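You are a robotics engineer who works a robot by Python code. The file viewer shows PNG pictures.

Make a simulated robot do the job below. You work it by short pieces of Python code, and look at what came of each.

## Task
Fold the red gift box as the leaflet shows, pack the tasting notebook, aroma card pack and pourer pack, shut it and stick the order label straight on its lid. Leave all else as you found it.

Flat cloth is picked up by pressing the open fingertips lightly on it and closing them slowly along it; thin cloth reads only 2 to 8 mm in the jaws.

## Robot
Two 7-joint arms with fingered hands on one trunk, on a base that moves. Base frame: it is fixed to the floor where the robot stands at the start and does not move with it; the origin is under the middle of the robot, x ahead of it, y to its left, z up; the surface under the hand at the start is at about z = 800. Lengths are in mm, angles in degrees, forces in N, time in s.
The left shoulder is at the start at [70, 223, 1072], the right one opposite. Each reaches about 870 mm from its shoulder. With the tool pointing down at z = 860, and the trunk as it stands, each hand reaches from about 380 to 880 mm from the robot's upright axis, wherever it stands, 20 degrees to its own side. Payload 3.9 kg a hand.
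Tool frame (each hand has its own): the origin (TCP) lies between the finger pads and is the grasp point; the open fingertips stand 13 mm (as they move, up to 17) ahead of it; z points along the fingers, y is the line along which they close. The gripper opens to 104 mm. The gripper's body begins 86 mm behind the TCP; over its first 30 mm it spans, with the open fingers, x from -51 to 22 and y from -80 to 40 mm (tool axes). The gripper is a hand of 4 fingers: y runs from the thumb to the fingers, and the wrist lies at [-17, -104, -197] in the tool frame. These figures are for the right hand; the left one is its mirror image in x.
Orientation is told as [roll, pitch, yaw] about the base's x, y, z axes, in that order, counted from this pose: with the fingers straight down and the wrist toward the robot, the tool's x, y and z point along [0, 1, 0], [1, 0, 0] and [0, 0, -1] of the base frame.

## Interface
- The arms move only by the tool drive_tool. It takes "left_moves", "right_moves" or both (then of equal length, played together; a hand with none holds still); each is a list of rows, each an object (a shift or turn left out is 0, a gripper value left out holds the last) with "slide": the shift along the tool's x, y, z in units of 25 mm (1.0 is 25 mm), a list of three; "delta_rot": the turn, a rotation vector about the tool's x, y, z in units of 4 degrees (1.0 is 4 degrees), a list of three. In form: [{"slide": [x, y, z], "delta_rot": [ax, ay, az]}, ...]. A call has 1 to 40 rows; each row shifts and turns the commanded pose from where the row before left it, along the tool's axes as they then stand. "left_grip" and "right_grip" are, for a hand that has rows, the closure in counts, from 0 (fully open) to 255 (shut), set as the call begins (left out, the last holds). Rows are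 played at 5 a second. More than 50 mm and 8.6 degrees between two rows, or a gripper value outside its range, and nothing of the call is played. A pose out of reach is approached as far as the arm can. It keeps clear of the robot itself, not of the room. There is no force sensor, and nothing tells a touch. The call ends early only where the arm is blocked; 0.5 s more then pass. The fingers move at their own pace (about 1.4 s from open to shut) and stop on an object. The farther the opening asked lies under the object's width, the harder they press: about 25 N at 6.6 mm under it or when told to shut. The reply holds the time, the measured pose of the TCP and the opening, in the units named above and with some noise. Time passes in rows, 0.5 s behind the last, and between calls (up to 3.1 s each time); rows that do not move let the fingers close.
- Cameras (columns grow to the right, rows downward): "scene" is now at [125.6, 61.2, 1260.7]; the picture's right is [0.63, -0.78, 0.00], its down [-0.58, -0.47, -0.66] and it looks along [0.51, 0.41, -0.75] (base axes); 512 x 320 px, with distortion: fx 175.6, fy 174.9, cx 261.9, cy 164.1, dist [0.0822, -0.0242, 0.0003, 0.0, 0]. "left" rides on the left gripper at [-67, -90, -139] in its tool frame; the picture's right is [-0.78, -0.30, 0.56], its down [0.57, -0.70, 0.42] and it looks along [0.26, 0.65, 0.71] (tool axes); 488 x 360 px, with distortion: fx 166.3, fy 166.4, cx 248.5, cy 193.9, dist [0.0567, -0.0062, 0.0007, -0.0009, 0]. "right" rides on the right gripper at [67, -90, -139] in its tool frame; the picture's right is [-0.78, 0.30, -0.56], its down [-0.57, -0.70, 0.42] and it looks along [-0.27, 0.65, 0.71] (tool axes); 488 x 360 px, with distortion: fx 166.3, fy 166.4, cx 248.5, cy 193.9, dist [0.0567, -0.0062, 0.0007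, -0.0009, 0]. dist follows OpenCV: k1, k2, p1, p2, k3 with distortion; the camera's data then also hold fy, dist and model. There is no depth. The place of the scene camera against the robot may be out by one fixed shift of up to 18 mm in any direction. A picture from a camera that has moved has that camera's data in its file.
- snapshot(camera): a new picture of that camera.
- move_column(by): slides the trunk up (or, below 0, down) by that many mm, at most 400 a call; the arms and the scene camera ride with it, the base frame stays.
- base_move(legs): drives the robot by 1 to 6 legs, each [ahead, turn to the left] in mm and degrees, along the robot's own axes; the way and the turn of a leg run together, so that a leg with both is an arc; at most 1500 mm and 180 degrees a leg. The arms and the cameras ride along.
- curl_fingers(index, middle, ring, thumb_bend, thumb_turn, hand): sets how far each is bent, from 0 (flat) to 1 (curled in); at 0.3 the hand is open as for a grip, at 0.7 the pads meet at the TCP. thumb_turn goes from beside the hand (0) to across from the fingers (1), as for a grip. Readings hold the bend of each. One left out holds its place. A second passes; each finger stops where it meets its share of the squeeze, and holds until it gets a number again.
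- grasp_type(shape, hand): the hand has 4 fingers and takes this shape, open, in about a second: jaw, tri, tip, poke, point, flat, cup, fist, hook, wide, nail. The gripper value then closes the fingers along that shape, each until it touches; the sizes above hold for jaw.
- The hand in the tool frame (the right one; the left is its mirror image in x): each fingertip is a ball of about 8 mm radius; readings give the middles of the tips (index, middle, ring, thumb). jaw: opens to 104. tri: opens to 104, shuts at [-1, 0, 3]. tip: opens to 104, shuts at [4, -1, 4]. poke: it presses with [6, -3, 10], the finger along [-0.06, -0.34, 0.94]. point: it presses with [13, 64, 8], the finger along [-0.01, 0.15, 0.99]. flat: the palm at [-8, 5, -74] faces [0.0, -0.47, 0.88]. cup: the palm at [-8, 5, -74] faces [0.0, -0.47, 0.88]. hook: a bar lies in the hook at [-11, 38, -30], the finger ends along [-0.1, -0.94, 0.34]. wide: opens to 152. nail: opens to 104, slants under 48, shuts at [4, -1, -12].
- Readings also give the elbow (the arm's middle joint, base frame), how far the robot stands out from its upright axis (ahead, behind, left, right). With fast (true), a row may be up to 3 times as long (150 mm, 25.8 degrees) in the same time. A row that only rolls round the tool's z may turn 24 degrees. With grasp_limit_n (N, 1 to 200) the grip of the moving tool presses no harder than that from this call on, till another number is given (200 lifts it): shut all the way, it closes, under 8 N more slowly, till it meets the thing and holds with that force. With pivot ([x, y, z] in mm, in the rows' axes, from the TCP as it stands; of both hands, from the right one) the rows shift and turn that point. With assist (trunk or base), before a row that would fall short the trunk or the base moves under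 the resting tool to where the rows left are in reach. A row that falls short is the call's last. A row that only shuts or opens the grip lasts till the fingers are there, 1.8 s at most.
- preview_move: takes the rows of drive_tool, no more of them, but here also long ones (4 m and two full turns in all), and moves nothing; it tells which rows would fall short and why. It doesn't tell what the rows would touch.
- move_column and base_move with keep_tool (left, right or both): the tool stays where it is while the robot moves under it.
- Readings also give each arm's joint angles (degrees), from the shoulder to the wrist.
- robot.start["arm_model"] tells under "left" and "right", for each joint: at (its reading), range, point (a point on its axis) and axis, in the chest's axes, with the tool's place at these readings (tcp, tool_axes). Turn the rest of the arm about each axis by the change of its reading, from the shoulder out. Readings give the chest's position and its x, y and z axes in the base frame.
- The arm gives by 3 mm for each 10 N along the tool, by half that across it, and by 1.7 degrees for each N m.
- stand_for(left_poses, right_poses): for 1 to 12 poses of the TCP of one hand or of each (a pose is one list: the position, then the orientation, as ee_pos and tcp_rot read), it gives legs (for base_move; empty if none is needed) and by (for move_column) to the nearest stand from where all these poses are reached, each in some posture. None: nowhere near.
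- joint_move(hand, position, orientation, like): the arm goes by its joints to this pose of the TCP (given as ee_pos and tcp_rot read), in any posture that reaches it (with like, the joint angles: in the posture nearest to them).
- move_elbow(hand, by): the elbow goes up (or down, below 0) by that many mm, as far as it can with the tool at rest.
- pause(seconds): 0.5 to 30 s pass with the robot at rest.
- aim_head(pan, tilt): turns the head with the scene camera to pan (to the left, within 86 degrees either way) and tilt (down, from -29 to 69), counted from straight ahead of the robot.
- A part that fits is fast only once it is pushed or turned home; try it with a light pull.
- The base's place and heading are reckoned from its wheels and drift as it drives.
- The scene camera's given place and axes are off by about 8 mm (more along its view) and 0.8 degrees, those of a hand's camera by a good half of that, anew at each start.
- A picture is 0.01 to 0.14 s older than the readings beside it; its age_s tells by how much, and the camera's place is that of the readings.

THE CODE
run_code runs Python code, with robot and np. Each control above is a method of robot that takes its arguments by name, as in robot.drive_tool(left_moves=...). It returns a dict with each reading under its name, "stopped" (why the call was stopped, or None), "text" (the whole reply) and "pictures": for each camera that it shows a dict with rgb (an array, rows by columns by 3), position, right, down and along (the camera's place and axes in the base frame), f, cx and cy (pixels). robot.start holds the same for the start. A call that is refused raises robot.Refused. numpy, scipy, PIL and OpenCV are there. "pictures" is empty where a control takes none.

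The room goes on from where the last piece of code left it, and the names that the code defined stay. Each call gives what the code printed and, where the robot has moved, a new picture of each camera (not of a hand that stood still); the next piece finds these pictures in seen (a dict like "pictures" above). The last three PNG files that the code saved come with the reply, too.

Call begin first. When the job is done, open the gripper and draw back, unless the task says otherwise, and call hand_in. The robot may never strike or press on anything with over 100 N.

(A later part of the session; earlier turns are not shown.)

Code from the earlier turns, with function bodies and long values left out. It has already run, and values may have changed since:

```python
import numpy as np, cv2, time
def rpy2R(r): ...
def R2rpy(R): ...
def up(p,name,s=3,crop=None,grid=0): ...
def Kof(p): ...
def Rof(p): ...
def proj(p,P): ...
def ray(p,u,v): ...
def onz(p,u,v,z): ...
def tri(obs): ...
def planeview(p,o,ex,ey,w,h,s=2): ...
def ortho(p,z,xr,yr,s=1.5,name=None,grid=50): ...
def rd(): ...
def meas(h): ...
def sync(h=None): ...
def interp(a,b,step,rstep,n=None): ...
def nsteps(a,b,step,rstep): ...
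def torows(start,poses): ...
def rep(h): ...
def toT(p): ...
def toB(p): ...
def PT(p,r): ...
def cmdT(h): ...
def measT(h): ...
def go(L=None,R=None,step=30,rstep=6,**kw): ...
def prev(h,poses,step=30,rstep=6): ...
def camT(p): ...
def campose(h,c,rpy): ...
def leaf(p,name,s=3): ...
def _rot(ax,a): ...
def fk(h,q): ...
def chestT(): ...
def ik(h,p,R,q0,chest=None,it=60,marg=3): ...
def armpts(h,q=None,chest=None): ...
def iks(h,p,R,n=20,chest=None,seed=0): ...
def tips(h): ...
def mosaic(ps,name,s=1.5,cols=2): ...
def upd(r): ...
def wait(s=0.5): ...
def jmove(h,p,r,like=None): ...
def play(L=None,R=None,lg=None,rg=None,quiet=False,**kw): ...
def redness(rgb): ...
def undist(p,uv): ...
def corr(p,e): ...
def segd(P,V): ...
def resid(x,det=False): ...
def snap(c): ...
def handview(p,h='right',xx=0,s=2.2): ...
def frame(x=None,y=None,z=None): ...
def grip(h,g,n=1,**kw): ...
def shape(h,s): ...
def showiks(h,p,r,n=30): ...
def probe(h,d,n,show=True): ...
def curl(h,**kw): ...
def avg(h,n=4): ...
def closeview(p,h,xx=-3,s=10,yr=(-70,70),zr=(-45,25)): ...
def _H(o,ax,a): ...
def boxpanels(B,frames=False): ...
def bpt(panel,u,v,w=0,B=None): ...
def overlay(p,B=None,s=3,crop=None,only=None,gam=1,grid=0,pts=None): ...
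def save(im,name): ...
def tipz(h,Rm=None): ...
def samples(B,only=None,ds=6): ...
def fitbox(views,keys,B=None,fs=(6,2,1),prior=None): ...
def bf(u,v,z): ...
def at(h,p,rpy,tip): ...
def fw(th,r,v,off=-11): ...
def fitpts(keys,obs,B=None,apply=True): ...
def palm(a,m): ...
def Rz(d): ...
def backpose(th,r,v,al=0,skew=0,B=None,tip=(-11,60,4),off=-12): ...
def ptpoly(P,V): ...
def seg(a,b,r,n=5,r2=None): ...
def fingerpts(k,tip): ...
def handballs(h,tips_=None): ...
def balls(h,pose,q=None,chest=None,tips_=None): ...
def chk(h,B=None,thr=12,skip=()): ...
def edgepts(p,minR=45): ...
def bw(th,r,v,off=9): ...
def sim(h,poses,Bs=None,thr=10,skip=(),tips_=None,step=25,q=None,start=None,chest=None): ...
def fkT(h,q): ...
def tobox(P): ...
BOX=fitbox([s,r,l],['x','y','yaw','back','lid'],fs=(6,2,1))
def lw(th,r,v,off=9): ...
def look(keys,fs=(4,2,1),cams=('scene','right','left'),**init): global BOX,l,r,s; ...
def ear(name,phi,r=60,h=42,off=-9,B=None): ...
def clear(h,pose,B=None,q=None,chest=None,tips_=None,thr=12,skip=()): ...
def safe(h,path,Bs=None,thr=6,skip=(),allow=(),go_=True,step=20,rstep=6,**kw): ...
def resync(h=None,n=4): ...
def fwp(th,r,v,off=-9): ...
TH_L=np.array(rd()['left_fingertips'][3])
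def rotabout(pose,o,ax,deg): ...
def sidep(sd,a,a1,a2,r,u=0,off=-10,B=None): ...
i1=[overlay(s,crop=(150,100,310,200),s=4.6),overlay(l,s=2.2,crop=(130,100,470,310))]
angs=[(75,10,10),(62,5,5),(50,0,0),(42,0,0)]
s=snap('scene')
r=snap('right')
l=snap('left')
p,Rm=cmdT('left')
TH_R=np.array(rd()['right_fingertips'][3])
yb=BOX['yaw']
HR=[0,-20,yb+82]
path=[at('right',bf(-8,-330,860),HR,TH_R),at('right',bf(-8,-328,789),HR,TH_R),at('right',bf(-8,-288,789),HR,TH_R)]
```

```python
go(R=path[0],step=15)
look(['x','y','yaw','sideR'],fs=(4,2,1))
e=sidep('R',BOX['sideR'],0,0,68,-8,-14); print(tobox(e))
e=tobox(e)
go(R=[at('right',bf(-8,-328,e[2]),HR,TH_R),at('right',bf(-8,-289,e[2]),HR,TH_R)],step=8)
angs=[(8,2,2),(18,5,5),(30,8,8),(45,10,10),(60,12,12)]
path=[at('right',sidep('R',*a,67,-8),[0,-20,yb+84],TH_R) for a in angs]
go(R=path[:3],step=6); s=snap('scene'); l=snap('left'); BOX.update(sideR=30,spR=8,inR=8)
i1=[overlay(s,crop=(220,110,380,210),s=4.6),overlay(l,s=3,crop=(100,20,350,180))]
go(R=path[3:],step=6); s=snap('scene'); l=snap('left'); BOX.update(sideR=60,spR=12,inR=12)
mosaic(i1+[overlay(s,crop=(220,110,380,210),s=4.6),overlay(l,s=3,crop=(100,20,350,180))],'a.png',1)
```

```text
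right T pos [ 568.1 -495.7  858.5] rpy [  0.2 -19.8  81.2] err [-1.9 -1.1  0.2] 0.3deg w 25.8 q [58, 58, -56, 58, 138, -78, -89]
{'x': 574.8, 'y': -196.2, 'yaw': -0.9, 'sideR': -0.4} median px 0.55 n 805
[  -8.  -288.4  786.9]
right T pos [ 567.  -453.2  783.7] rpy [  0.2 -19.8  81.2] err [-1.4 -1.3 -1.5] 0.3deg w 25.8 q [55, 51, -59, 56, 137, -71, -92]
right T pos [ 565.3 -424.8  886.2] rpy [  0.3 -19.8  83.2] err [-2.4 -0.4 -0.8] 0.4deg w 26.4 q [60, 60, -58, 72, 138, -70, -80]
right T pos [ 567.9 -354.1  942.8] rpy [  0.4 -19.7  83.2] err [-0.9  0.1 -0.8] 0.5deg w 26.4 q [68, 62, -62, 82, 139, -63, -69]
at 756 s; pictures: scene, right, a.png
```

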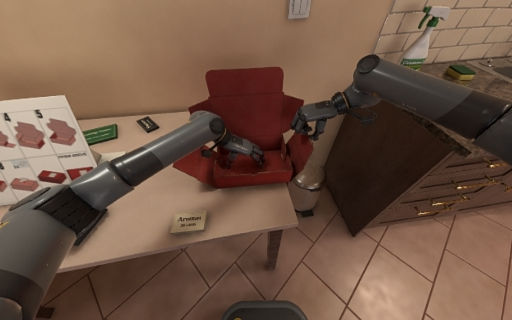

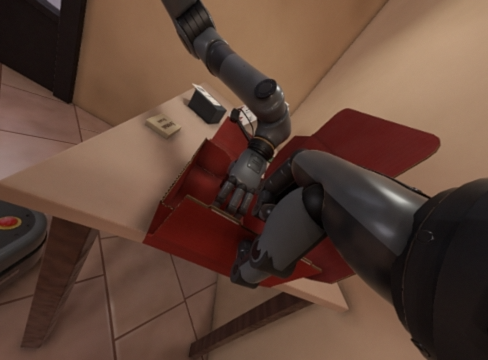

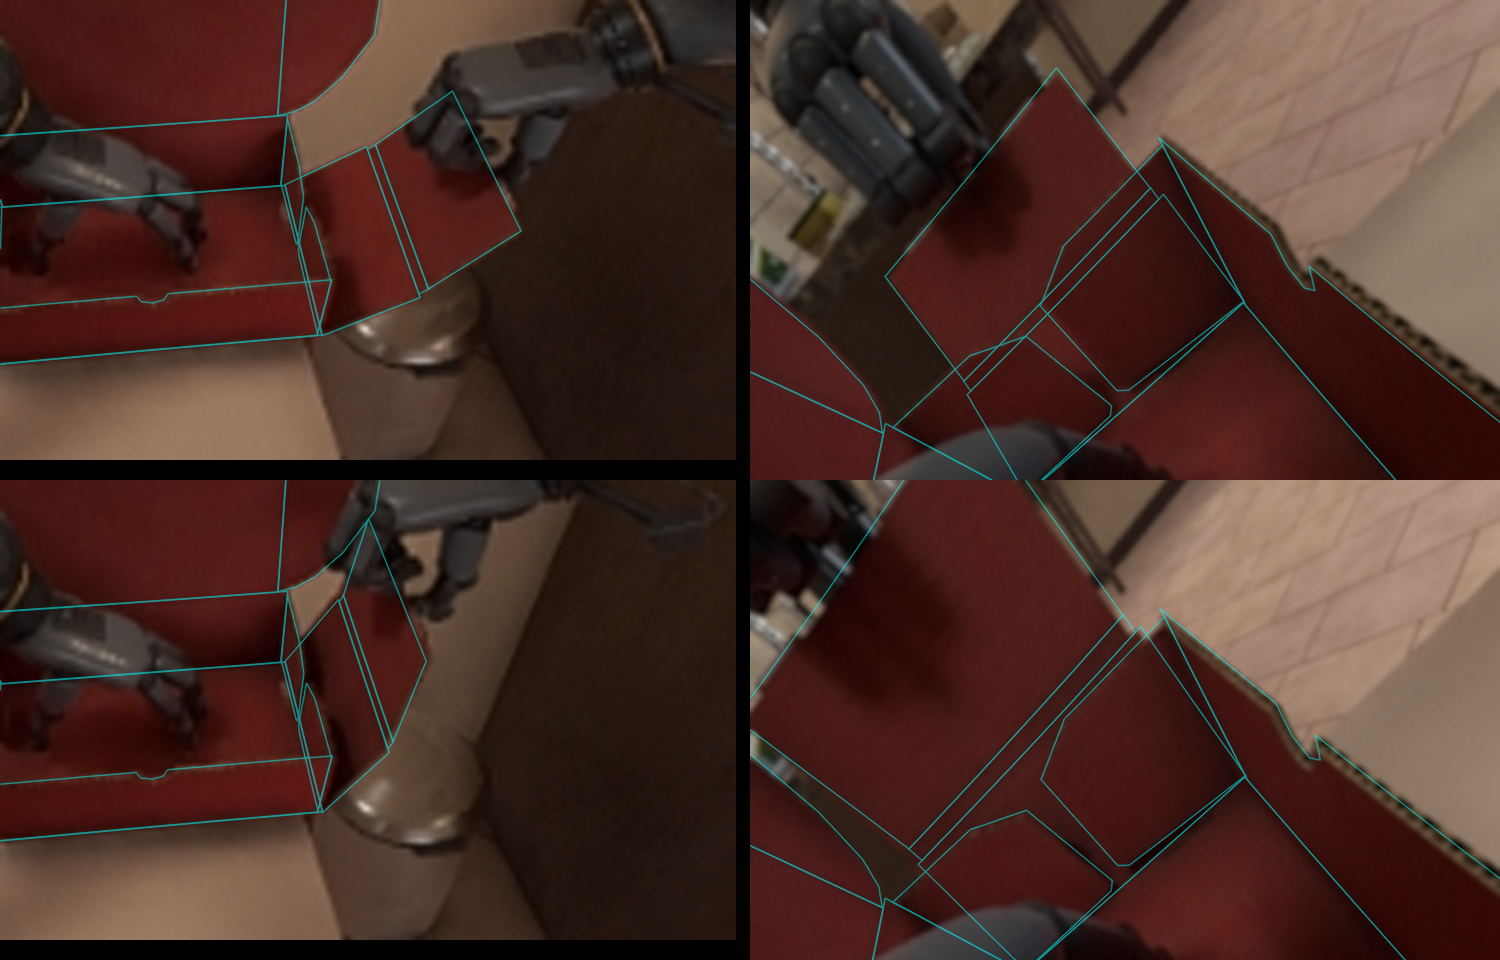

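```python
angs=[(72,13,13),(83,14,14),(90,16,16),(90,23,23)]
go(R=[at('right',sidep('R',*a,64,-8),[0,-18,yb+85],TH_R) for a in angs],step=5); wait(1)
s=snap('scene'); l=snap('left'); r=snap('right'); BOX.update(sideR=90,spR=23,inR=23)
i1=[overlay(s,crop=(220,110,380,210),s=4.6),overlay(l,s=3,crop=(100,20,350,180))]
angs=[(80,14,14),(68,9,9),(58,5,5)]
go(R=[at('right',sidep('R',*a,66,-8,-12),[0,-20,yb+85],TH_R) for a in angs],step=10)
p,Rm=cmdT('right'); go(R=[(p+[0,-35,0],Rm),(p+[-10,-80,15],Rm)],step=10); wait(1)
look(['sideR','spR'],fs=(6,3,1),sideR=53,spR=4,inR=3)
mosaic(i1+[overlay(s,crop=(220,110,380,210),s=4.6),overlay(l,s=3,crop=(100,20,350,180))],'a.png',1)
```

```text
right T pos [ 568.1 -253.7  937.5] rpy [  0.1 -17.8  84.3] err [-1.7 -1.6 -1.6] 0.3deg w 26.4 q [72, 53, -66, 87, 131, -54, -58]
right T pos [ 566.5 -377.8  931.5] rpy [  0.2 -19.7  84.2] err [-1.4 -1.2 -1.3] 0.4deg w 26.3 q [66, 62, -60, 79, 139, -66, -73]
right T pos [ 555.3 -457.   946.1] rpy [  0.3 -19.7  84. ] err [-2.6 -0.4 -1.7] 0.5deg w 26.3 q [63, 66, -56, 73, 141, -76, -78]
{'sideR': 53.0, 'spR': 18.5} median px 0.74 n 884
at 769 s; pictures: scene, right, a.png
```

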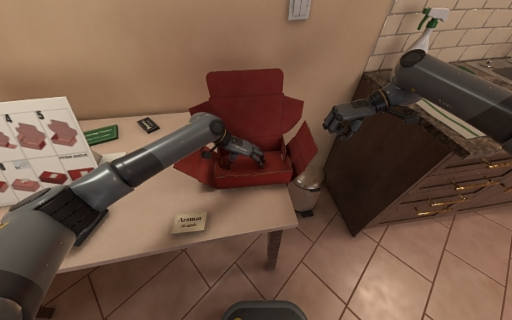

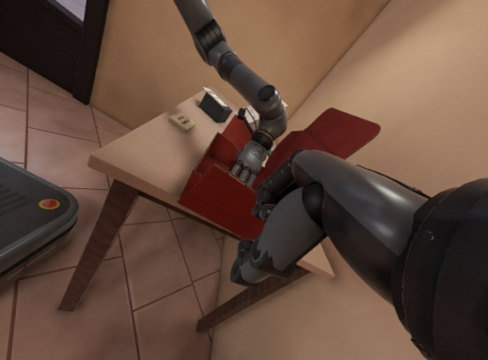

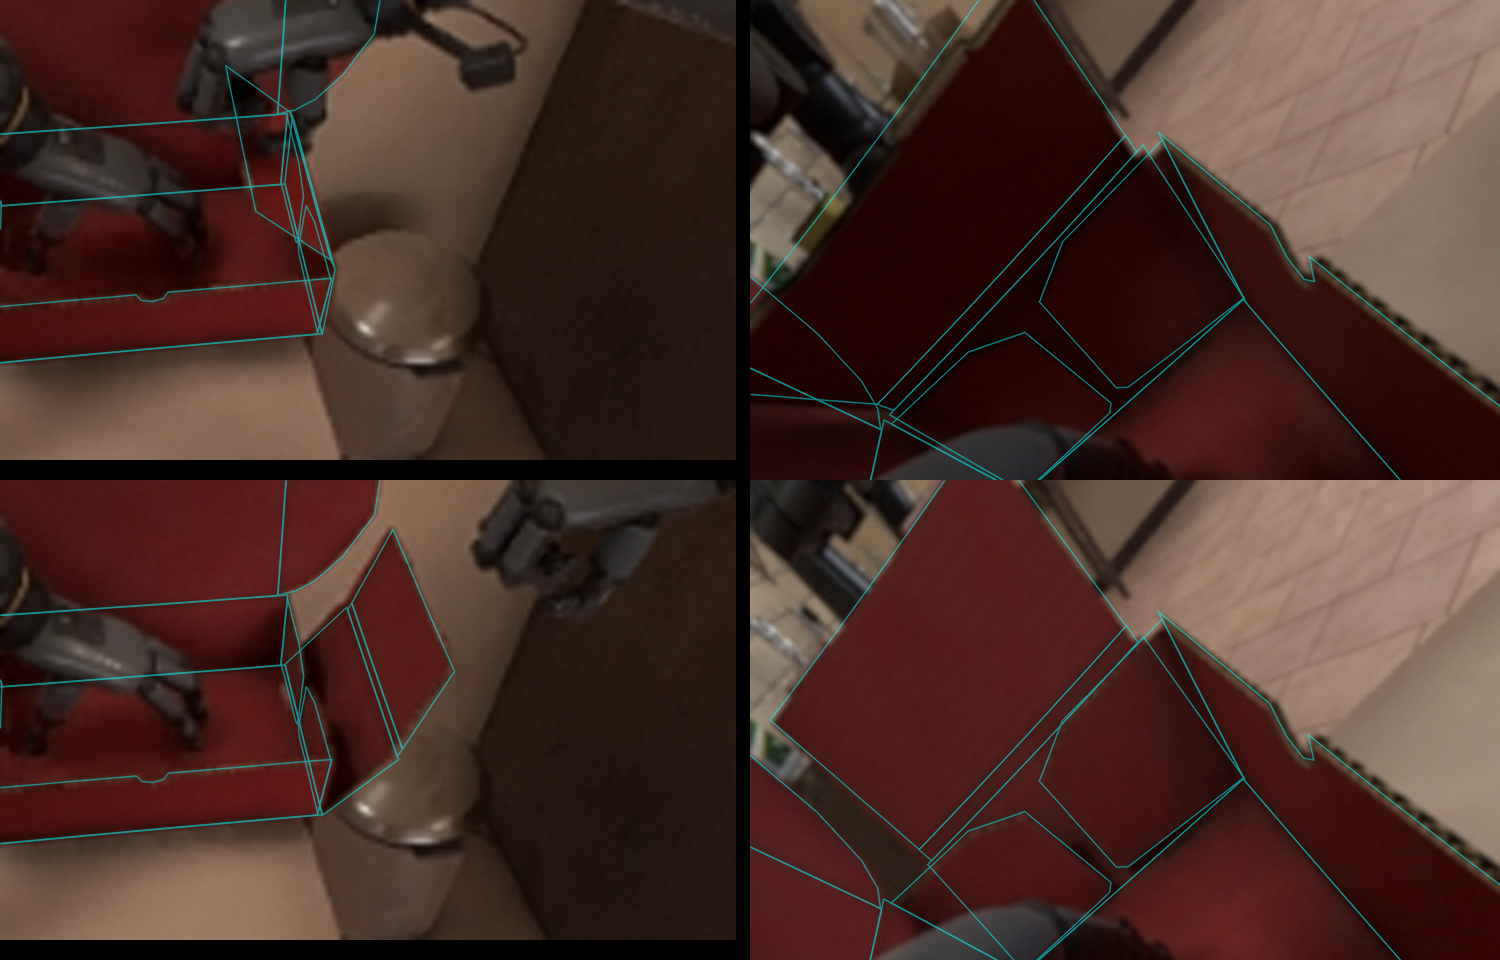

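```python
BOX.update(spR=12,inR=9); yb=BOX['yaw']
shape('right','jaw'); grip('right',0); wait(); print(rd()['right_fingertips'])
def jawtips(h,w):
    y=w/2+8; x=np.interp(w,[0,104],[7,12]); x2=np.interp(w,[0,104],[-30,-35]); T=np.array([[x,y,3.5],[-11,y,4],[x2,y,0],[0,-y,2.]])
    if h=='left': T[:,0]*=-1
    return T
def roll1(sd,a,pitch,r=56,off=-10,dyaw=0):
    h='left' if sd=='L' else 'right'; sg=1 if sd=='L' else -1
    return at(h,sidep(sd,*a,r,0,off),[0,pitch,BOX['yaw']-sg*(90-dyaw)],jawtips(h,104)[1])
def roll2(sd,psi,zT,r=56,sT=142,off=-10):
    h='left' if sd=='L' else 'right'; sg=1 if sd=='L' else -1
    a=(90,(psi-90)/2,(psi-90)/2); F=sidep(sd,*a,r,0,off); Tm=bf(0,sg*sT,zT); d=F-Tm; D=np.linalg.norm(d)
    pitch=-np.degrees(np.arcsin(d[2]/D)); w=D-16
    return at(h,F,[0,pitch,BOX['yaw']-sg*90],jawtips(h,w)[1]),int(np.clip(255*(1-w/104),0,255)),w
def Bside(sd,a): return dict(BOX,**{'side'+sd:a[0],'sp'+sd:a[1],'in'+sd:a[2]})
A=[(53,12,9),(53,12,9),(70,15,15),(88,20,20),(90,33,33),(90,43,43)]
path=[roll1('R',A[0],-32,off=-40,dyaw=5),roll1('R',A[1],-32,off=-12,dyaw=4),roll1('R',A[2],-26),roll1('R',A[3],-22),roll1('R',A[4],-22),roll1('R',A[5],-24)]
sim('right',path,[Bside('R',a) for a in A],thr=6); print(prev('right',path)[:80])
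R2=[(180,858),(195,856),(210,850),(225,844),(240,838),(255,833),(268,830)]
for psi,zT in R2:
    t,g,w=roll2('R',psi,zT); print(psi,np.round(tobox(t[0])),np.round(R2rpy(t[1])),g,round(w),clear('right',t,Bside('R',(90,(psi-90)/2,(psi-90)/2)),tips_=jawtips('right',w),thr=4))
def handgap(pl,pr,tl=None,tr=None):
    a=np.concatenate(list(balls('left',pl,tips_=tl).values())); b=np.concatenate(list(balls('right',pr,tips_=tr).values()))
    return (np.linalg.norm(a[:,None,:3]-b[None,:,:3],axis=-1)-a[:,None,3]-b[None,:,3]).min()
print([round(handgap(measT('left'),roll2('R',p_,z_)[0],None,jawtips('right',roll2('R',p_,z_)[2]))) for p_,z_ in R2])
```

```text
[[12.4, 57.8, 3.5], [-11.5, 59.6, 3.7], [-34.8, 59.8, 1.0], [-0.5, -60.2, 1.9]]
  0 [56, 58, -51, 54, 148, -85, -93] ikerr 0 elb [219, -616, 1091] {'f0-inR': 2, 'f1-inR': 2, 'f2-inR': 5}
  1 [56, 58, -52, 59, 148, -81, -91] ikerr 0 elb [218, -618, 1094] {'f0-inR': 5, 'f1-inR': 4}
  2 [62, 58, -55, 68, 144, -77, -84] ikerr 0 elb [230, -612, 1113] {'f0-inR': 4, 'f1-inR': 2, 'f2-inR': 4}
  3 [65, 58, -59, 76, 140, -69, -77] ikerr 0 elb [238, -607, 1120] {'f0-inR': 4, 'f1-inR': 2, 'f2-inR': 5}
  4 [64, 55, -60, 77, 138, -66, -76] ikerr 0 elb [244, -599, 1111] {'f0-inR': 3, 'f1-inR': 2, 'f2-inR': 5}
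  5 [62, 53, -60, 75, 139, -65, -79] ikerr 0 elb [247, -592, 1097] {'f0-inR': 2, 'f1-inR': 2, 'f2-inR': 5}
every row is in reach
right fingertips at the last pose, as now bent (base frame
180 [ -11. -108.  882.] [  0. -29.  89.] 91 67 ['f0-inR 2', 'f1-inR 2', 'thumb-sideR 2']
195 [ -11. -107.  873.] [  0. -20.  89.] 102 62 ['f0-inR 2', 'f1-inR 2', 'thumb-sideR 2']
210 [ -11. -108.  863.] [  0. -14.  89.] 115 57 ['f0-inR 2', 'f1-inR 2', 'thumb-sideR 2']
225 [ -11. -110.  853.] [ 0. -8. 89.] 134 49 ['f0-inR 2', 'f1-inR 2', 'thumb-sideR 2']
240 [ -11. -115.  844.] [ 0. -4. 89.] 159 39 ['f0-inR 2', 'f1-inR 2', 'f2-inR 4', 'thumb-sideR 2']
255 [ -11. -121.  837.] [ 0.  1. 89.] 189 27 ['f0-inR 2', 'f1-inR 2', 'f2-inR 3', 'thumb-sideR 1']
268 [ -11. -126.  833.] [ 0.  5. 89.] 219 15 ['f0-inR 2', 'f1-inR 2', 'f2-inR 2', 'thumb-sideR 1']
[37, 26, 22, 25, 25, 27, 32]
at 771 s; pictures: scene, right
```

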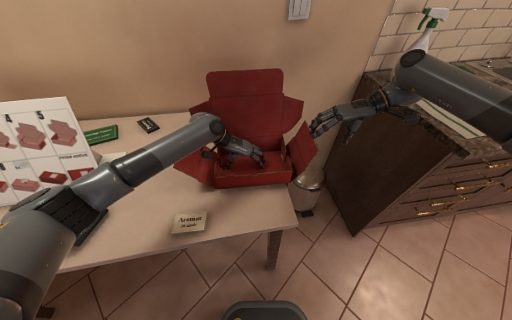

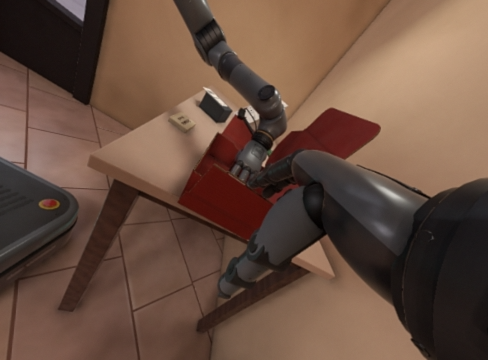

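```python
p,Rm=cmdT('right'); go(R=[(p+[0,-20,0],Rm),path[0]],step=12); go(R=path[1:4],step=6)
s=snap('scene'); l=snap('left'); r=snap('right'); B1=Bside('R',A[3]); i1=[overlay(s,B1,crop=(220,110,380,210),s=4.6),overlay(l,B1,s=3,crop=(100,20,350,180))]
go(R=path[4:],step=5); s=snap('scene'); l=snap('left'); r=snap('right'); B1=Bside('R',A[5])
mosaic(i1+[overlay(s,B1,crop=(220,110,380,210),s=4.6),overlay(r,B1,s=2.4,crop=(90,110,400,310))],'a.png',1)
```

```text
right T pos [ 550.6 -486.2  886.8] rpy [  0.  -31.9  83.6] err [-4.1 -1.  -1.5] 0.5deg w 101.9 q [53, 58, -47, 57, 145, -84, -91]
right T pos [ 559.9 -361.7  919.2] rpy [  0.3 -22.1  88.8] err [-1.4 -3.3 -2.9] 0.4deg w 102.3 q [60, 56, -52, 77, 135, -71, -74]
right T pos [ 557.8 -325.1  880.9] rpy [ -0.1 -24.1  88.9] err [-3.9 -1.8 -1.1] 0.3deg w 102.9 q [57, 52, -53, 77, 133, -67, -76]
at 780 s; pictures: scene, right, a.png
```

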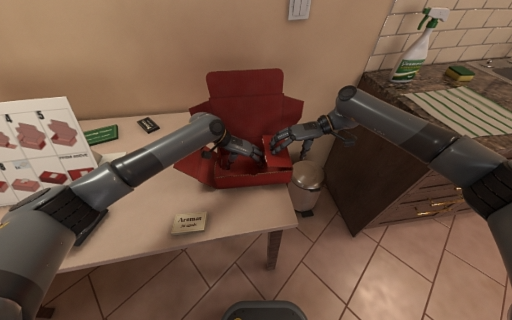

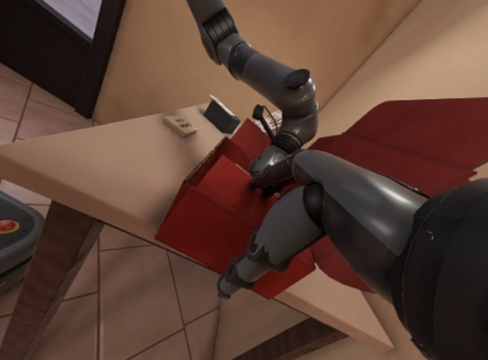

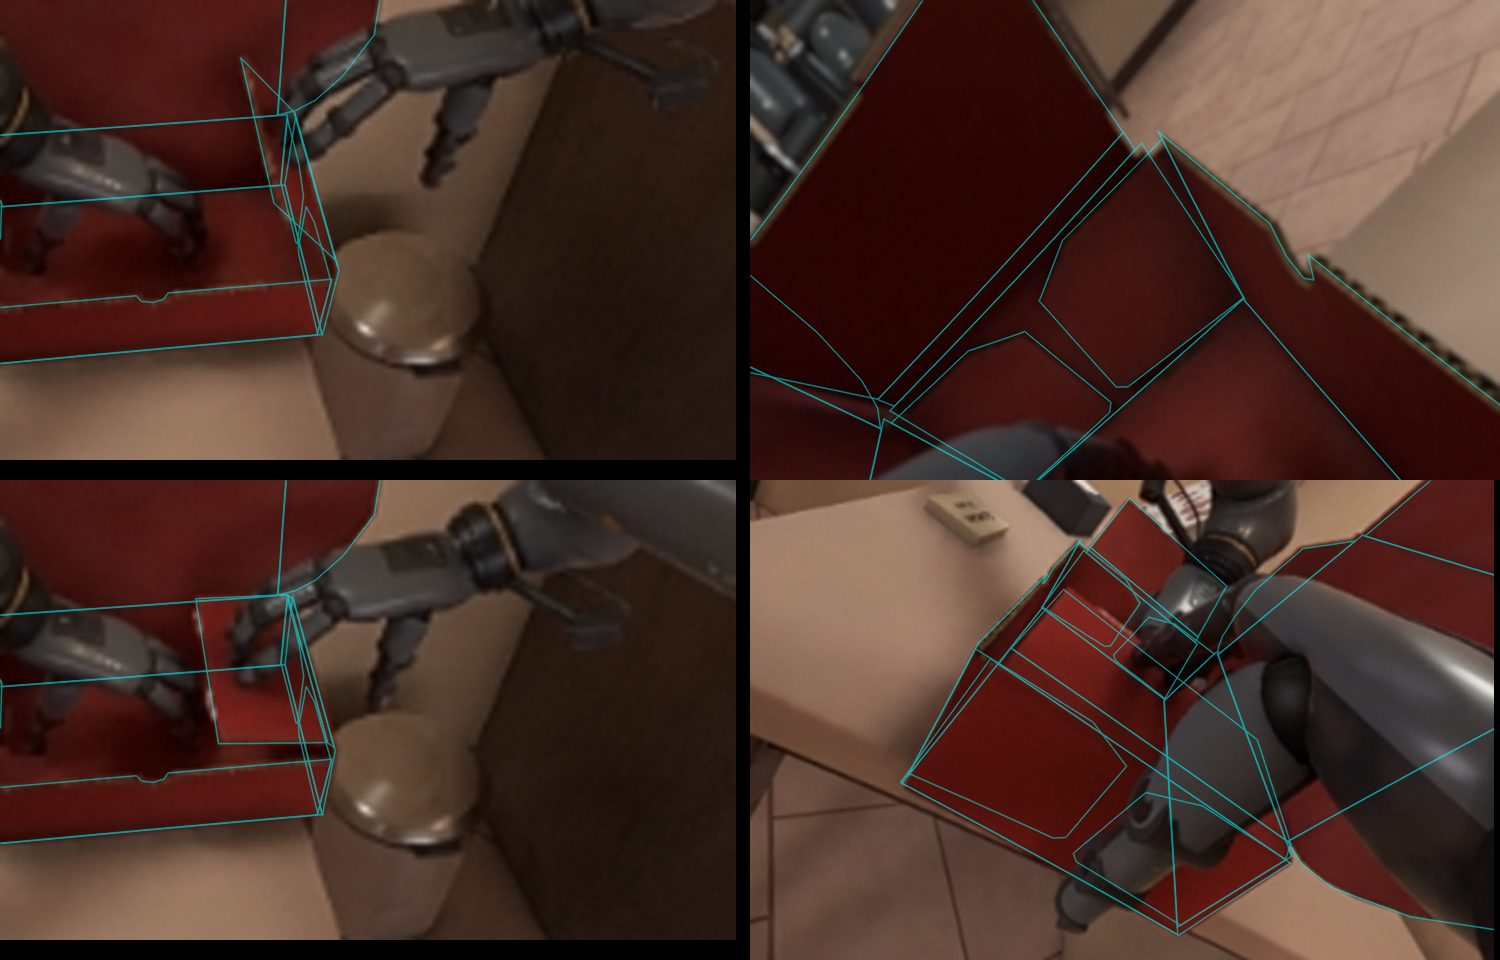

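```python
def stepjaw(sd,t,g,**kw):
    h='left' if sd=='L' else 'right'
    return go(**{sd:t,('lg' if sd=='L' else 'rg'):g},step=12,rstep=7,quiet=True,**kw)
F=sidep('R',90,44,44,56,0,-10)
for g,pt in ((30,-25),(60,-27)):
    w=104*(1-g/255); stepjaw('R',at('right',F,[0,pt,yb+90],jawtips('right',w)[1]),g,grasp_limit_n=200)
for psi,zT in R2[:4]:
    t,g,w=roll2('R',psi,zT); stepjaw('R',t,g); print(psi,round(w),rd()['right_gripper_width'],tobox(tips('right'))[[1,3]].tolist())
s=snap('scene'); l=snap('left'); r=snap('right'); B1=Bside('R',(90,67.5,67.5))
mosaic([overlay(s,B1,crop=(220,110,380,210),s=4.6),overlay(l,B1,s=3,crop=(100,20,350,210)),up(r,None,2.4,(90,110,400,310)),up(l,None,3,(100,20,350,210))],'a.png',1)
```

```text
180 67 67.7 [[-1.0, -70.4, 897.4], [-12.3, -145.5, 857.4]]
195 62 63.4 [[-1.2, -70.7, 880.1], [-12.1, -146.2, 853.7]]
210 57 56.3 [[-0.2, -71.9, 866.4], [-11.9, -141.9, 850.6]]
225 49 48.6 [[-0.3, -77.4, 853.2], [-13.2, -140.8, 845.2]]
at 786 s; pictures: scene, right, a.png
```

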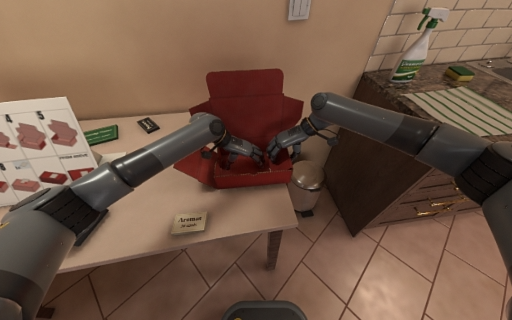

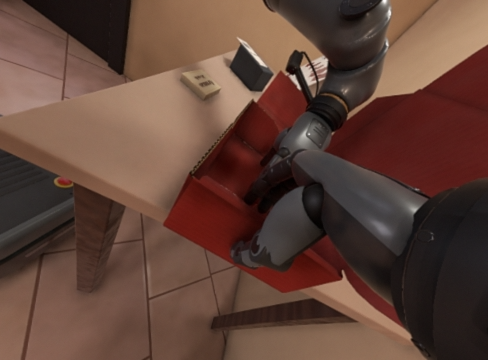

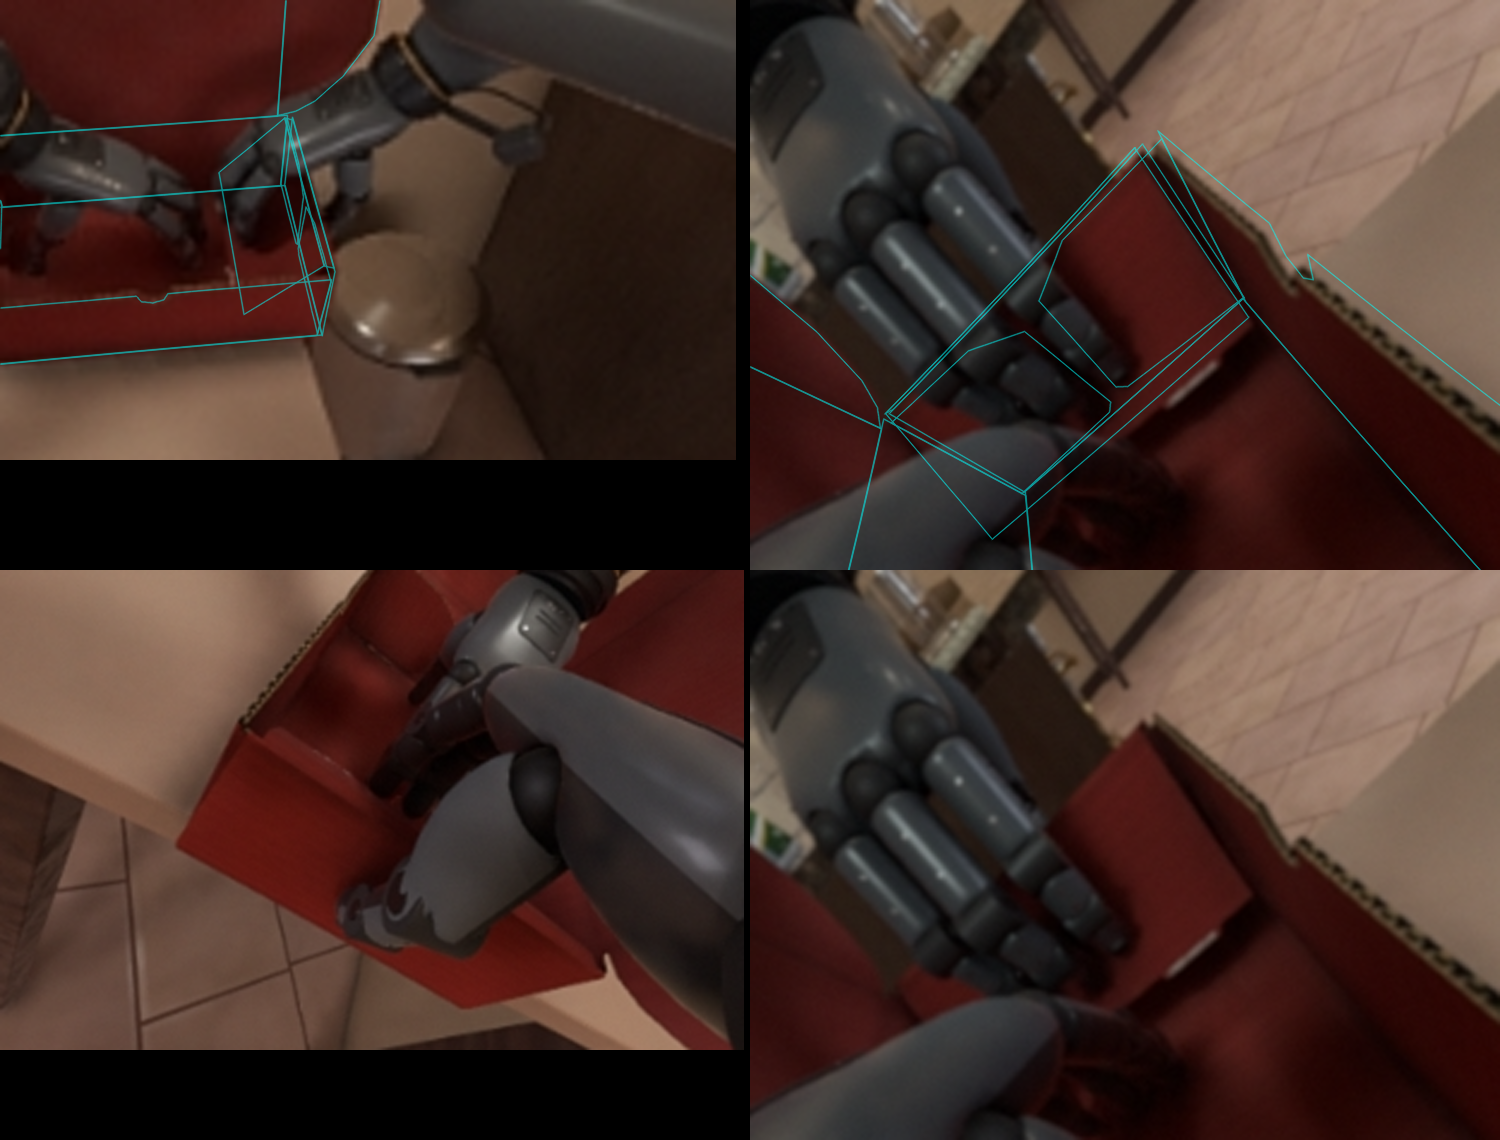

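```python
for psi,zT in R2[4:]:
    t,g,w=roll2('R',psi,zT); stepjaw('R',t,g); wait(); print(psi,round(w),rd()['right_gripper_width'],tobox(tips('right'))[[1,3]].tolist())
l1=snap('left')
t=(bf(-11,-127.5,831),[0,3,yb+90]); stepjaw('R',t,255); wait(1); print(rd()['right_gripper_width'],tobox(tips('right')).tolist()); rep('right')
s=snap('scene'); l=snap('left'); r=snap('right'); B1=Bside('R',(90,90,90))
mosaic([up(l1,None,3.5,(140,50,350,210)),overlay(l,B1,s=3.5,crop=(140,50,350,210),gam=.7)],'a.png',1)
```

```text
240 39 35.0 [[-2.5, -88.8, 842.0], [-13.3, -139.1, 839.8]]
255 27 28.0 [[-1.8, -102.4, 833.6], [-12.3, -140.4, 834.7]]
268 15 24.3 [[-3.4, -104.7, 832.2], [-14.2, -140.5, 836.1]]
24.1 [[-24.1, -106.1, 832.8], [-3.3, -105.2, 832.6], [16.5, -106.7, 835.8], [-14.2, -141.0, 835.4]]
right T pos [ 558.4 -321.2  836.4] rpy [ 0.   2.6 89.3] err [-3.4  2.3  5.4] 0.4deg w 24.1 q [69, 49, -70, 83, 112, -62, -58]
at 792 s; pictures: scene, right, a.png
```

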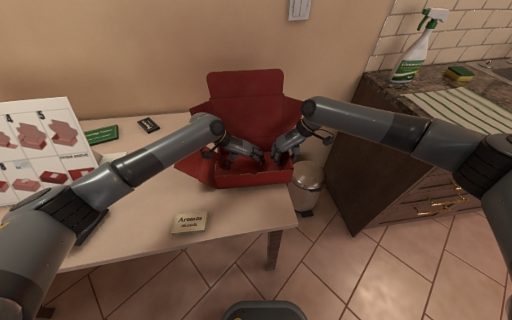

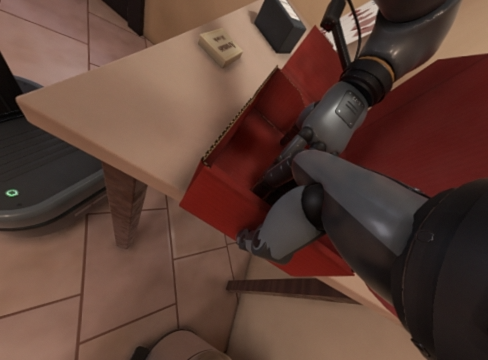

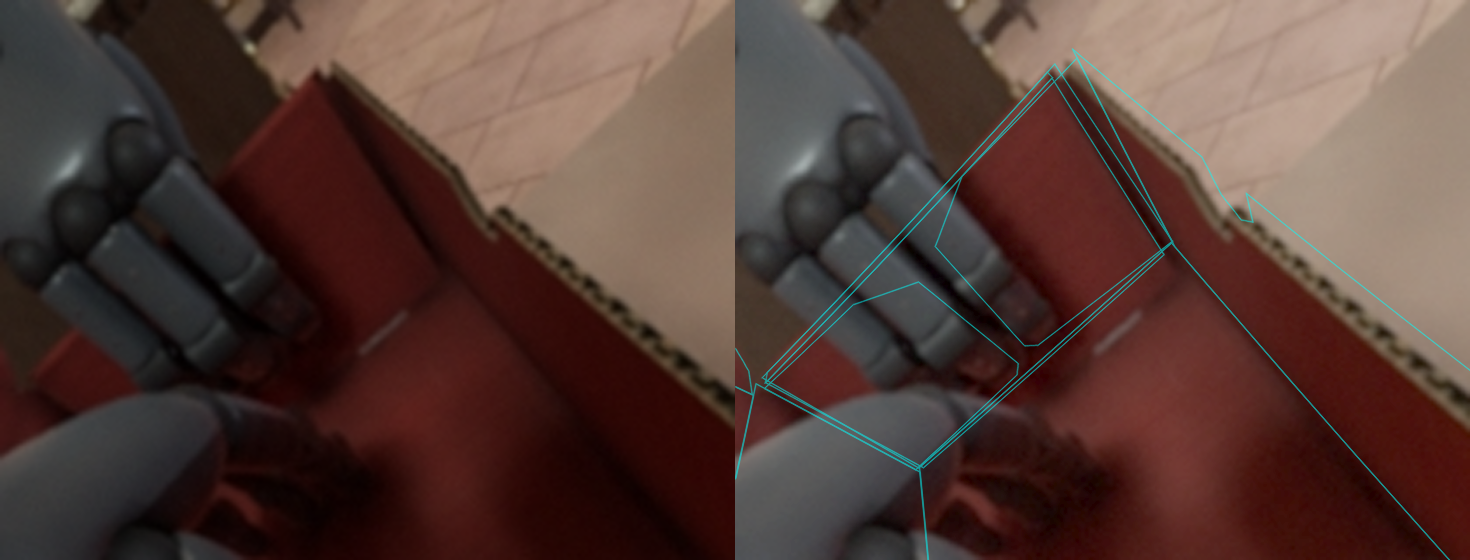

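```python
ims=[]
for z,pt in ((837,3),(839,-3),(840,-8)):
    go(R=(bf(-11,-127.5,z),[0,pt,yb+90]),step=3,rstep=2); wait(); print(rd()['right_gripper_width'],tobox(tips('right'))[[1,3]].tolist())
    ims.append(up(snap('left'),None,3,(170,60,330,190)))
mosaic(ims,'a.png',1,3)
```

```text
right T pos [ 558.6 -321.5  836.6] rpy [ 0.2  3.  89.3] err [-3.2  2.  -0.4] 0.3deg w 22.8 q [69, 49, -70, 84, 112, -62, -57]
22.5 [[-3.6, -106.6, 832.9], [-13.6, -140.6, 835.3]]
right T pos [ 558.5 -324.4  836.2] rpy [ 0.3 -2.8 88.9] err [-3.3 -0.9 -2.8] 0.4deg w 17.9 q [66, 50, -67, 82, 116, -62, -62]
16.7 [[-3.7, -114.0, 835.3], [-14.4, -139.4, 834.8]]
right T pos [ 558.3 -325.3  835.7] rpy [ 0.4 -7.3 88.9] err [-3.5 -1.8 -4.3] 0.8deg w 10.3 q [64, 51, -65, 81, 120, -62, -66]
10.2 [[-3.0, -117.2, 836.1], [-13.6, -139.0, 832.1]]
at 798 s; pictures: scene, right, a.png
```

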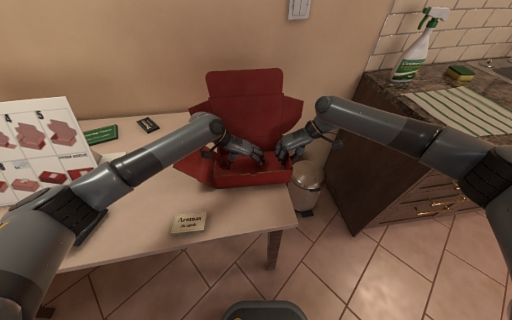

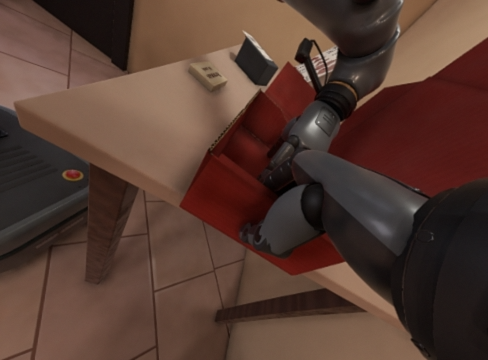

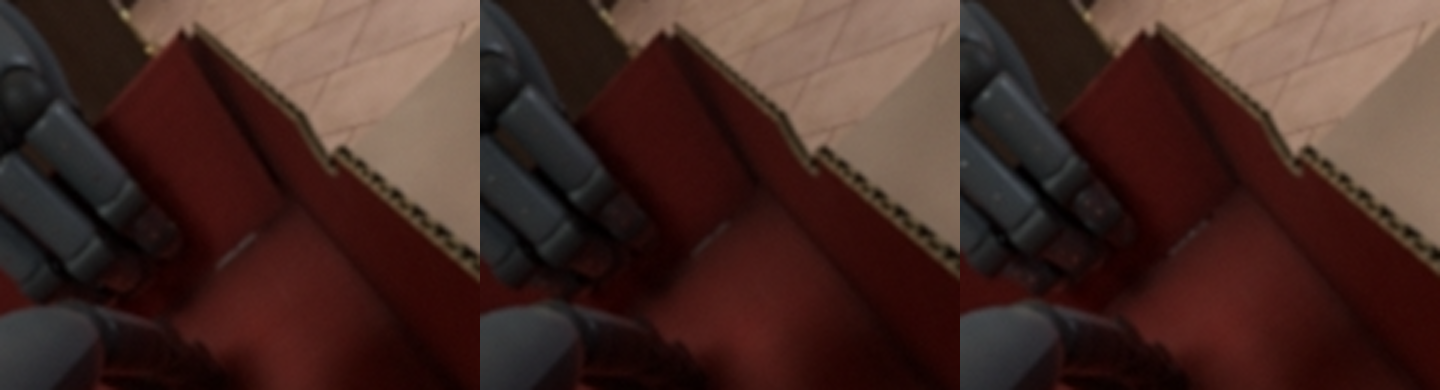

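```python
go(R=[(bf(-11,-127.5,836),[0,0,yb+90]),(bf(-11,-127.5,832),[0,3,yb+90])],step=3,rstep=2); wait(); print(rd()['right_gripper_width'])
ims=[up(snap('left'),None,4,(160,50,340,190))]
go(R=(bf(-11,-127.5,835),[0,0,yb+90]),step=3,quiet=True)
grip('right',200); wait(); grip('right',140); wait(1); print(rd()['right_gripper_width'])
l=snap('left'); ims.append(overlay(l,Bside('R',(90,90,90)),s=4,crop=(160,50,340,190),only=['inR','sideR'],gam=.7))
mosaic(ims,'a.png',1,2)
```

```text
right T pos [ 559.  -324.6  836.8] rpy [ 0.1  3.1 88.9] err [-2.8 -1.1  4.8] 0.3deg w 10.2 q [69, 50, -71, 84, 112, -62, -57]
10.2
43.9
at 806 s; pictures: scene, right, a.png
```

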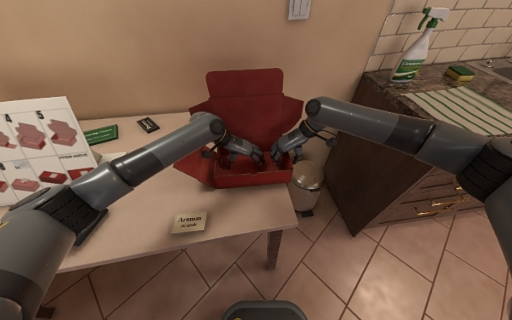

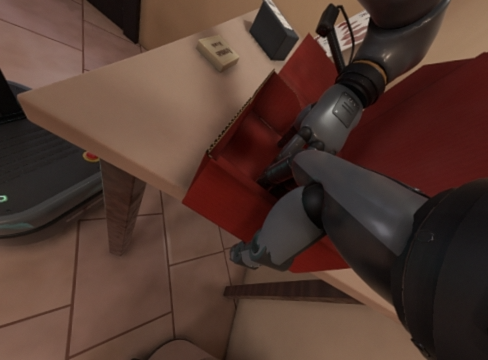

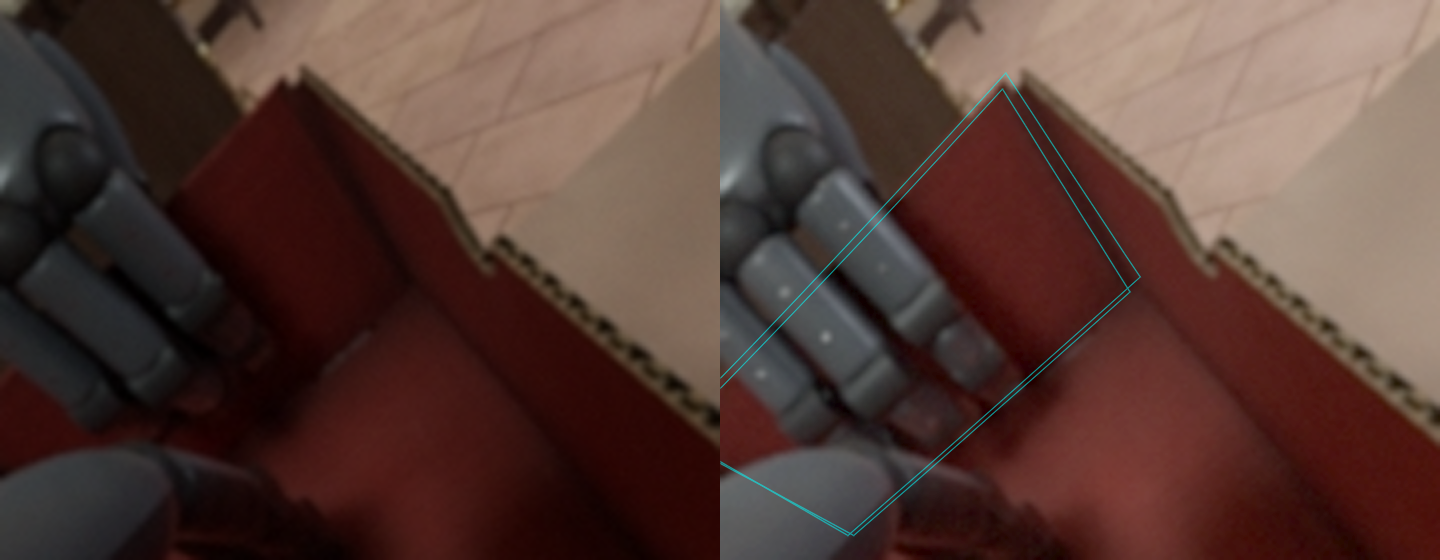

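```python
BOX.update(sideR=90,spR=90,inR=90,front=89,back=89)
go(R=[(bf(-11,-127.5,915),[0,0,yb+90]),(bf(-20,-230,950),[0,0,yb+85])],step=15)
l=snap('left'); i1=up(l,None,4,(160,50,340,190))
go(L=(bf(5,32,830),[0,0,yb-90]),step=15)
safe('left',[(bf(-5,32,990),[0,0,yb-90]),(bf(-30,290,1000),[0,-10,yb-78])])
shape('left','jaw'); grip('left',0); shape('right','wide'); grip('right',65); resync()
look(['x','y','yaw','lid'],fs=(4,2,1)); yb=BOX['yaw']
safe('right',[(bf(0,-32,935),[0,0,yb+90]),(bf(5,-32,822),[0,0,yb+90])])
go(R=(bf(5,-32,803),[0,0,yb+90]),step=4)
look(['x','y','yaw','lid','sideL','spL'],fs=(4,2,1)); yb=BOX['yaw']; print(tobox(tips('right')))
mosaic([(255*(i1/255.)**.6).astype(np.uint8),overlay(s,crop=(150,60,330,200),s=4)],'a.png',1)
```

```text
right T pos [ 546.7 -427.1  948.1] rpy [ 0.2  0.2 84.3] err [-4.4 -1.2 -1.9] 0.3deg w 43.9 q [70, 66, -61, 88, 122, -72, -59]
left T pos [ 579.7 -163.1  830.8] rpy [  0.4   0.  -91.1] err [-0.6  1.1  0.8] 0.5deg w 114.7 q [51, 44, -49, 89, 90, -66, -42]
left T pos [546.9  96.4 998.4] rpy [  0.3 -10.1 -79.2] err [-2.4  2.1 -1.6] 0.4deg w 115.0 q [26, 81, -11, 99, 123, -76, -54]
{'x': 574.9, 'y': -198.0, 'yaw': -0.2, 'lid': -3.4} median px 0.40 n 921
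right T pos [ 581.4 -229.8  822.4] rpy [ 0.  -0.1 89.3] err [1.6 0.2 0.4] 0.5deg w 111.9 q [70, 36, -70, 74, 108, -59, -54]
right T pos [ 582.5 -229.6  810.6] rpy [-0.8 -1.2 89.6] err [2.7 0.4 7.6] 1.5deg w 112.6 q [69, 35, -69, 73, 108, -58, -56]
{'x': 574.2, 'y': -199.7, 'yaw': -0.6, 'lid': -3.5, 'sideL': 51.4, 'spL': -2.4} median px 0.40 n 944
[[ -4.3  32.9 810.6]
 [ 18.8  35.  810.5]
 [ 44.2  34.5 814.4]
 [  8.7 -94.8 810.6]]
at 831 s; pictures: scene, right, left, a.png
```

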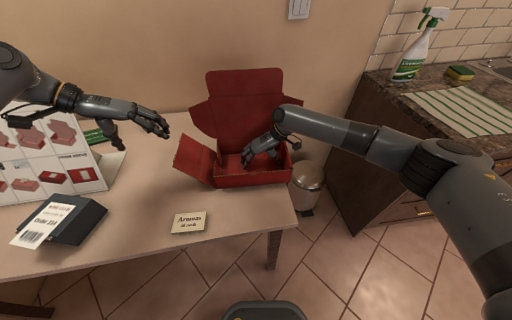

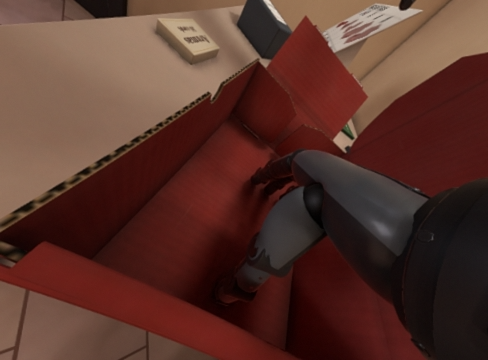

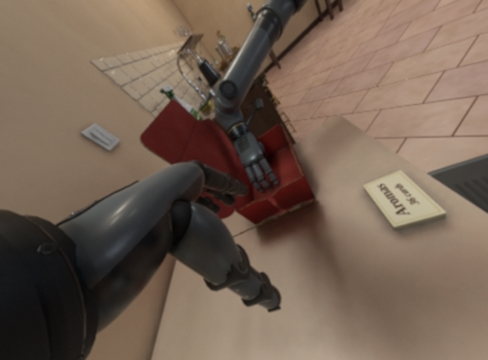

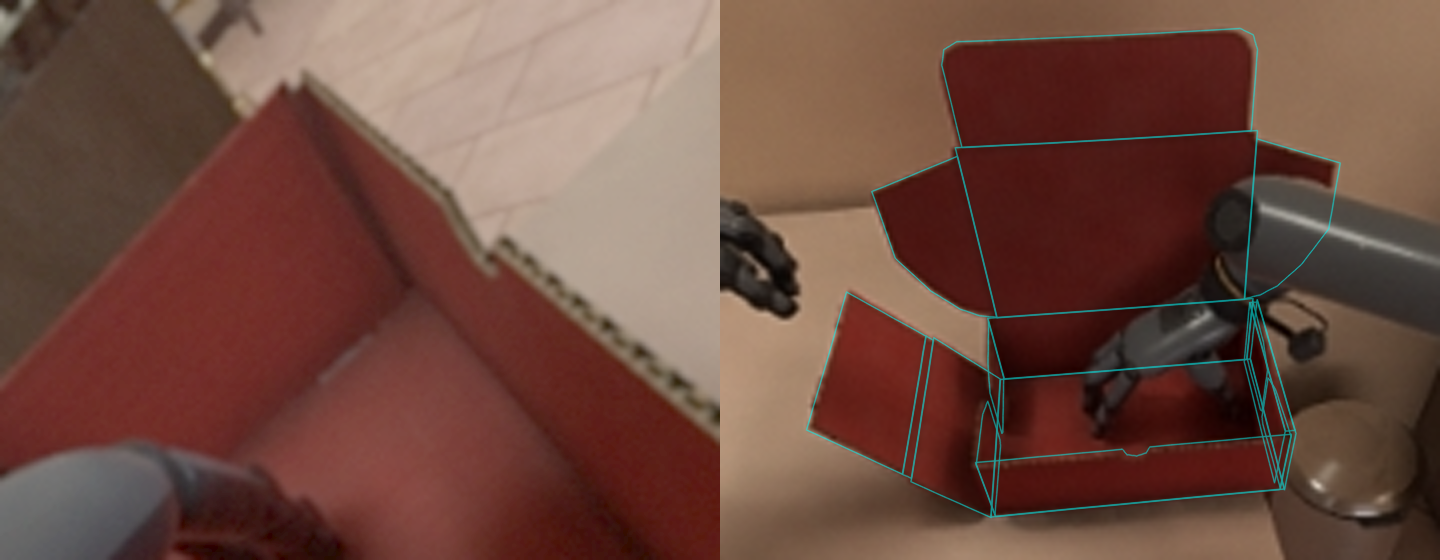

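```python
BOX.update(x=575,y=-198.5,yaw=-0.4,sideL=50,spL=0,inL=0); yb=BOX['yaw']
A=[(50,0,0),(50,0,0),(50,0,0),(58,7,7),(72,13,13),(88,18,18),(90,31,31),(90,43,43)]
path=[at('left',bf(-15,300,960),[0,-35,yb-66],jawtips('left',104)[1]),roll1('L',A[1],-40,r=70,off=-40,dyaw=24),roll1('L',A[2],-40,r=60,off=-14,dyaw=22),roll1('L',A[3],-34,dyaw=14),roll1('L',A[4],-26,dyaw=5),roll1('L',A[5],-22),roll1('L',A[6],-22),roll1('L',A[7],-24)]
sim('left',path,[Bside('L',a) for a in A],thr=6); print(prev('left',path)[:80])
print([round(handgap(roll2('L',p_,z_)[0],measT('right'),jawtips('left',roll2('L',p_,z_)[2]),None)) for p_,z_ in R2])
```

```text
0 [-5, 73, 10, 94, 140, -64, -73] ikerr 0 elb [118, 320, 1058] {}
  1 [1, 63, 1, 90, 137, -61, -81] ikerr 0 elb [134, 297, 1008] {}
  2 [3, 63, -1, 93, 136, -60, -79] ikerr 0 elb [141, 295, 1009] {'f0-inL': 0, 'f1-inL': 4}
  3 [13, 66, -7, 93, 132, -65, -73] ikerr 0 elb [176, 294, 1030] {'f0-inL': -2, 'f1-inL': 2}
  4 [26, 66, -16, 93, 126, -71, -66] ikerr 0 elb [221, 280, 1048] {'f0-inL': 1, 'f1-inL': 2}
  5 [35, 62, -23, 93, 121, -72, -62] ikerr 0 elb [253, 259, 1048] {'f0-inL': 3, 'f1-inL': 2, 'f2-inL': 5}
  6 [35, 59, -26, 94, 118, -69, -61] ikerr 0 elb [259, 249, 1038] {'f0-inL': 3, 'f1-inL': 3, 'f2-inL': 5}
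  7 [34, 56, -27, 92, 117, -67, -64] ikerr 0 elb [258, 241, 1024] {'f0-inL': 3, 'f1-inL': 3, 'f2-inL': 5}
every row is in reach
left fingertips at the last pose, as now bent (base frame)
[40, 30, 25, 28, 29, 31, 36]
at 833 s; pictures: scene
```

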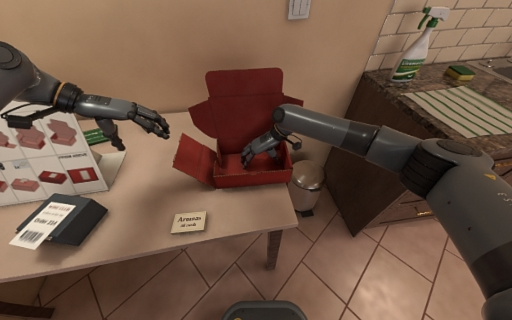

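```python
go(L=path[:2],step=15); go(L=path[2:6],step=6)
s=snap('scene'); r=snap('right'); B1=Bside('L',A[5]); i1=[overlay(s,B1,crop=(150,100,310,200),s=4.6),overlay(r,B1,s=3,crop=(180,0,430,160))]
go(L=path[6:],step=5); s=snap('scene'); l=snap('left'); r=snap('right'); B1=Bside('L',A[7])
mosaic(i1+[overlay(s,B1,crop=(150,100,310,200),s=4.6),overlay(r,B1,s=3,crop=(150,20,400,180))],'a.png',1)
```

```text
left T pos [548.5 105.7 862.2] rpy [ -0.  -40.  -66.3] err [ 1.2 -0.2 -0.4] 0.1deg w 96.6 q [1, 61, 2, 90, 134, -62, -80]
left T pos [566.2 -33.6 926.9] rpy [  0.2 -22.3 -90.2] err [ 1.1 -1.4  3. ] 0.4deg w 96.6 q [34, 60, -21, 94, 119, -73, -61]
left T pos [566.5 -71.7 884.6] rpy [  0.  -24.1 -90.3] err [ 1.6 -0.5  2.6] 0.1deg w 96.6 q [34, 55, -26, 92, 116, -68, -63]
at 850 s; pictures: scene, left, a.png
```

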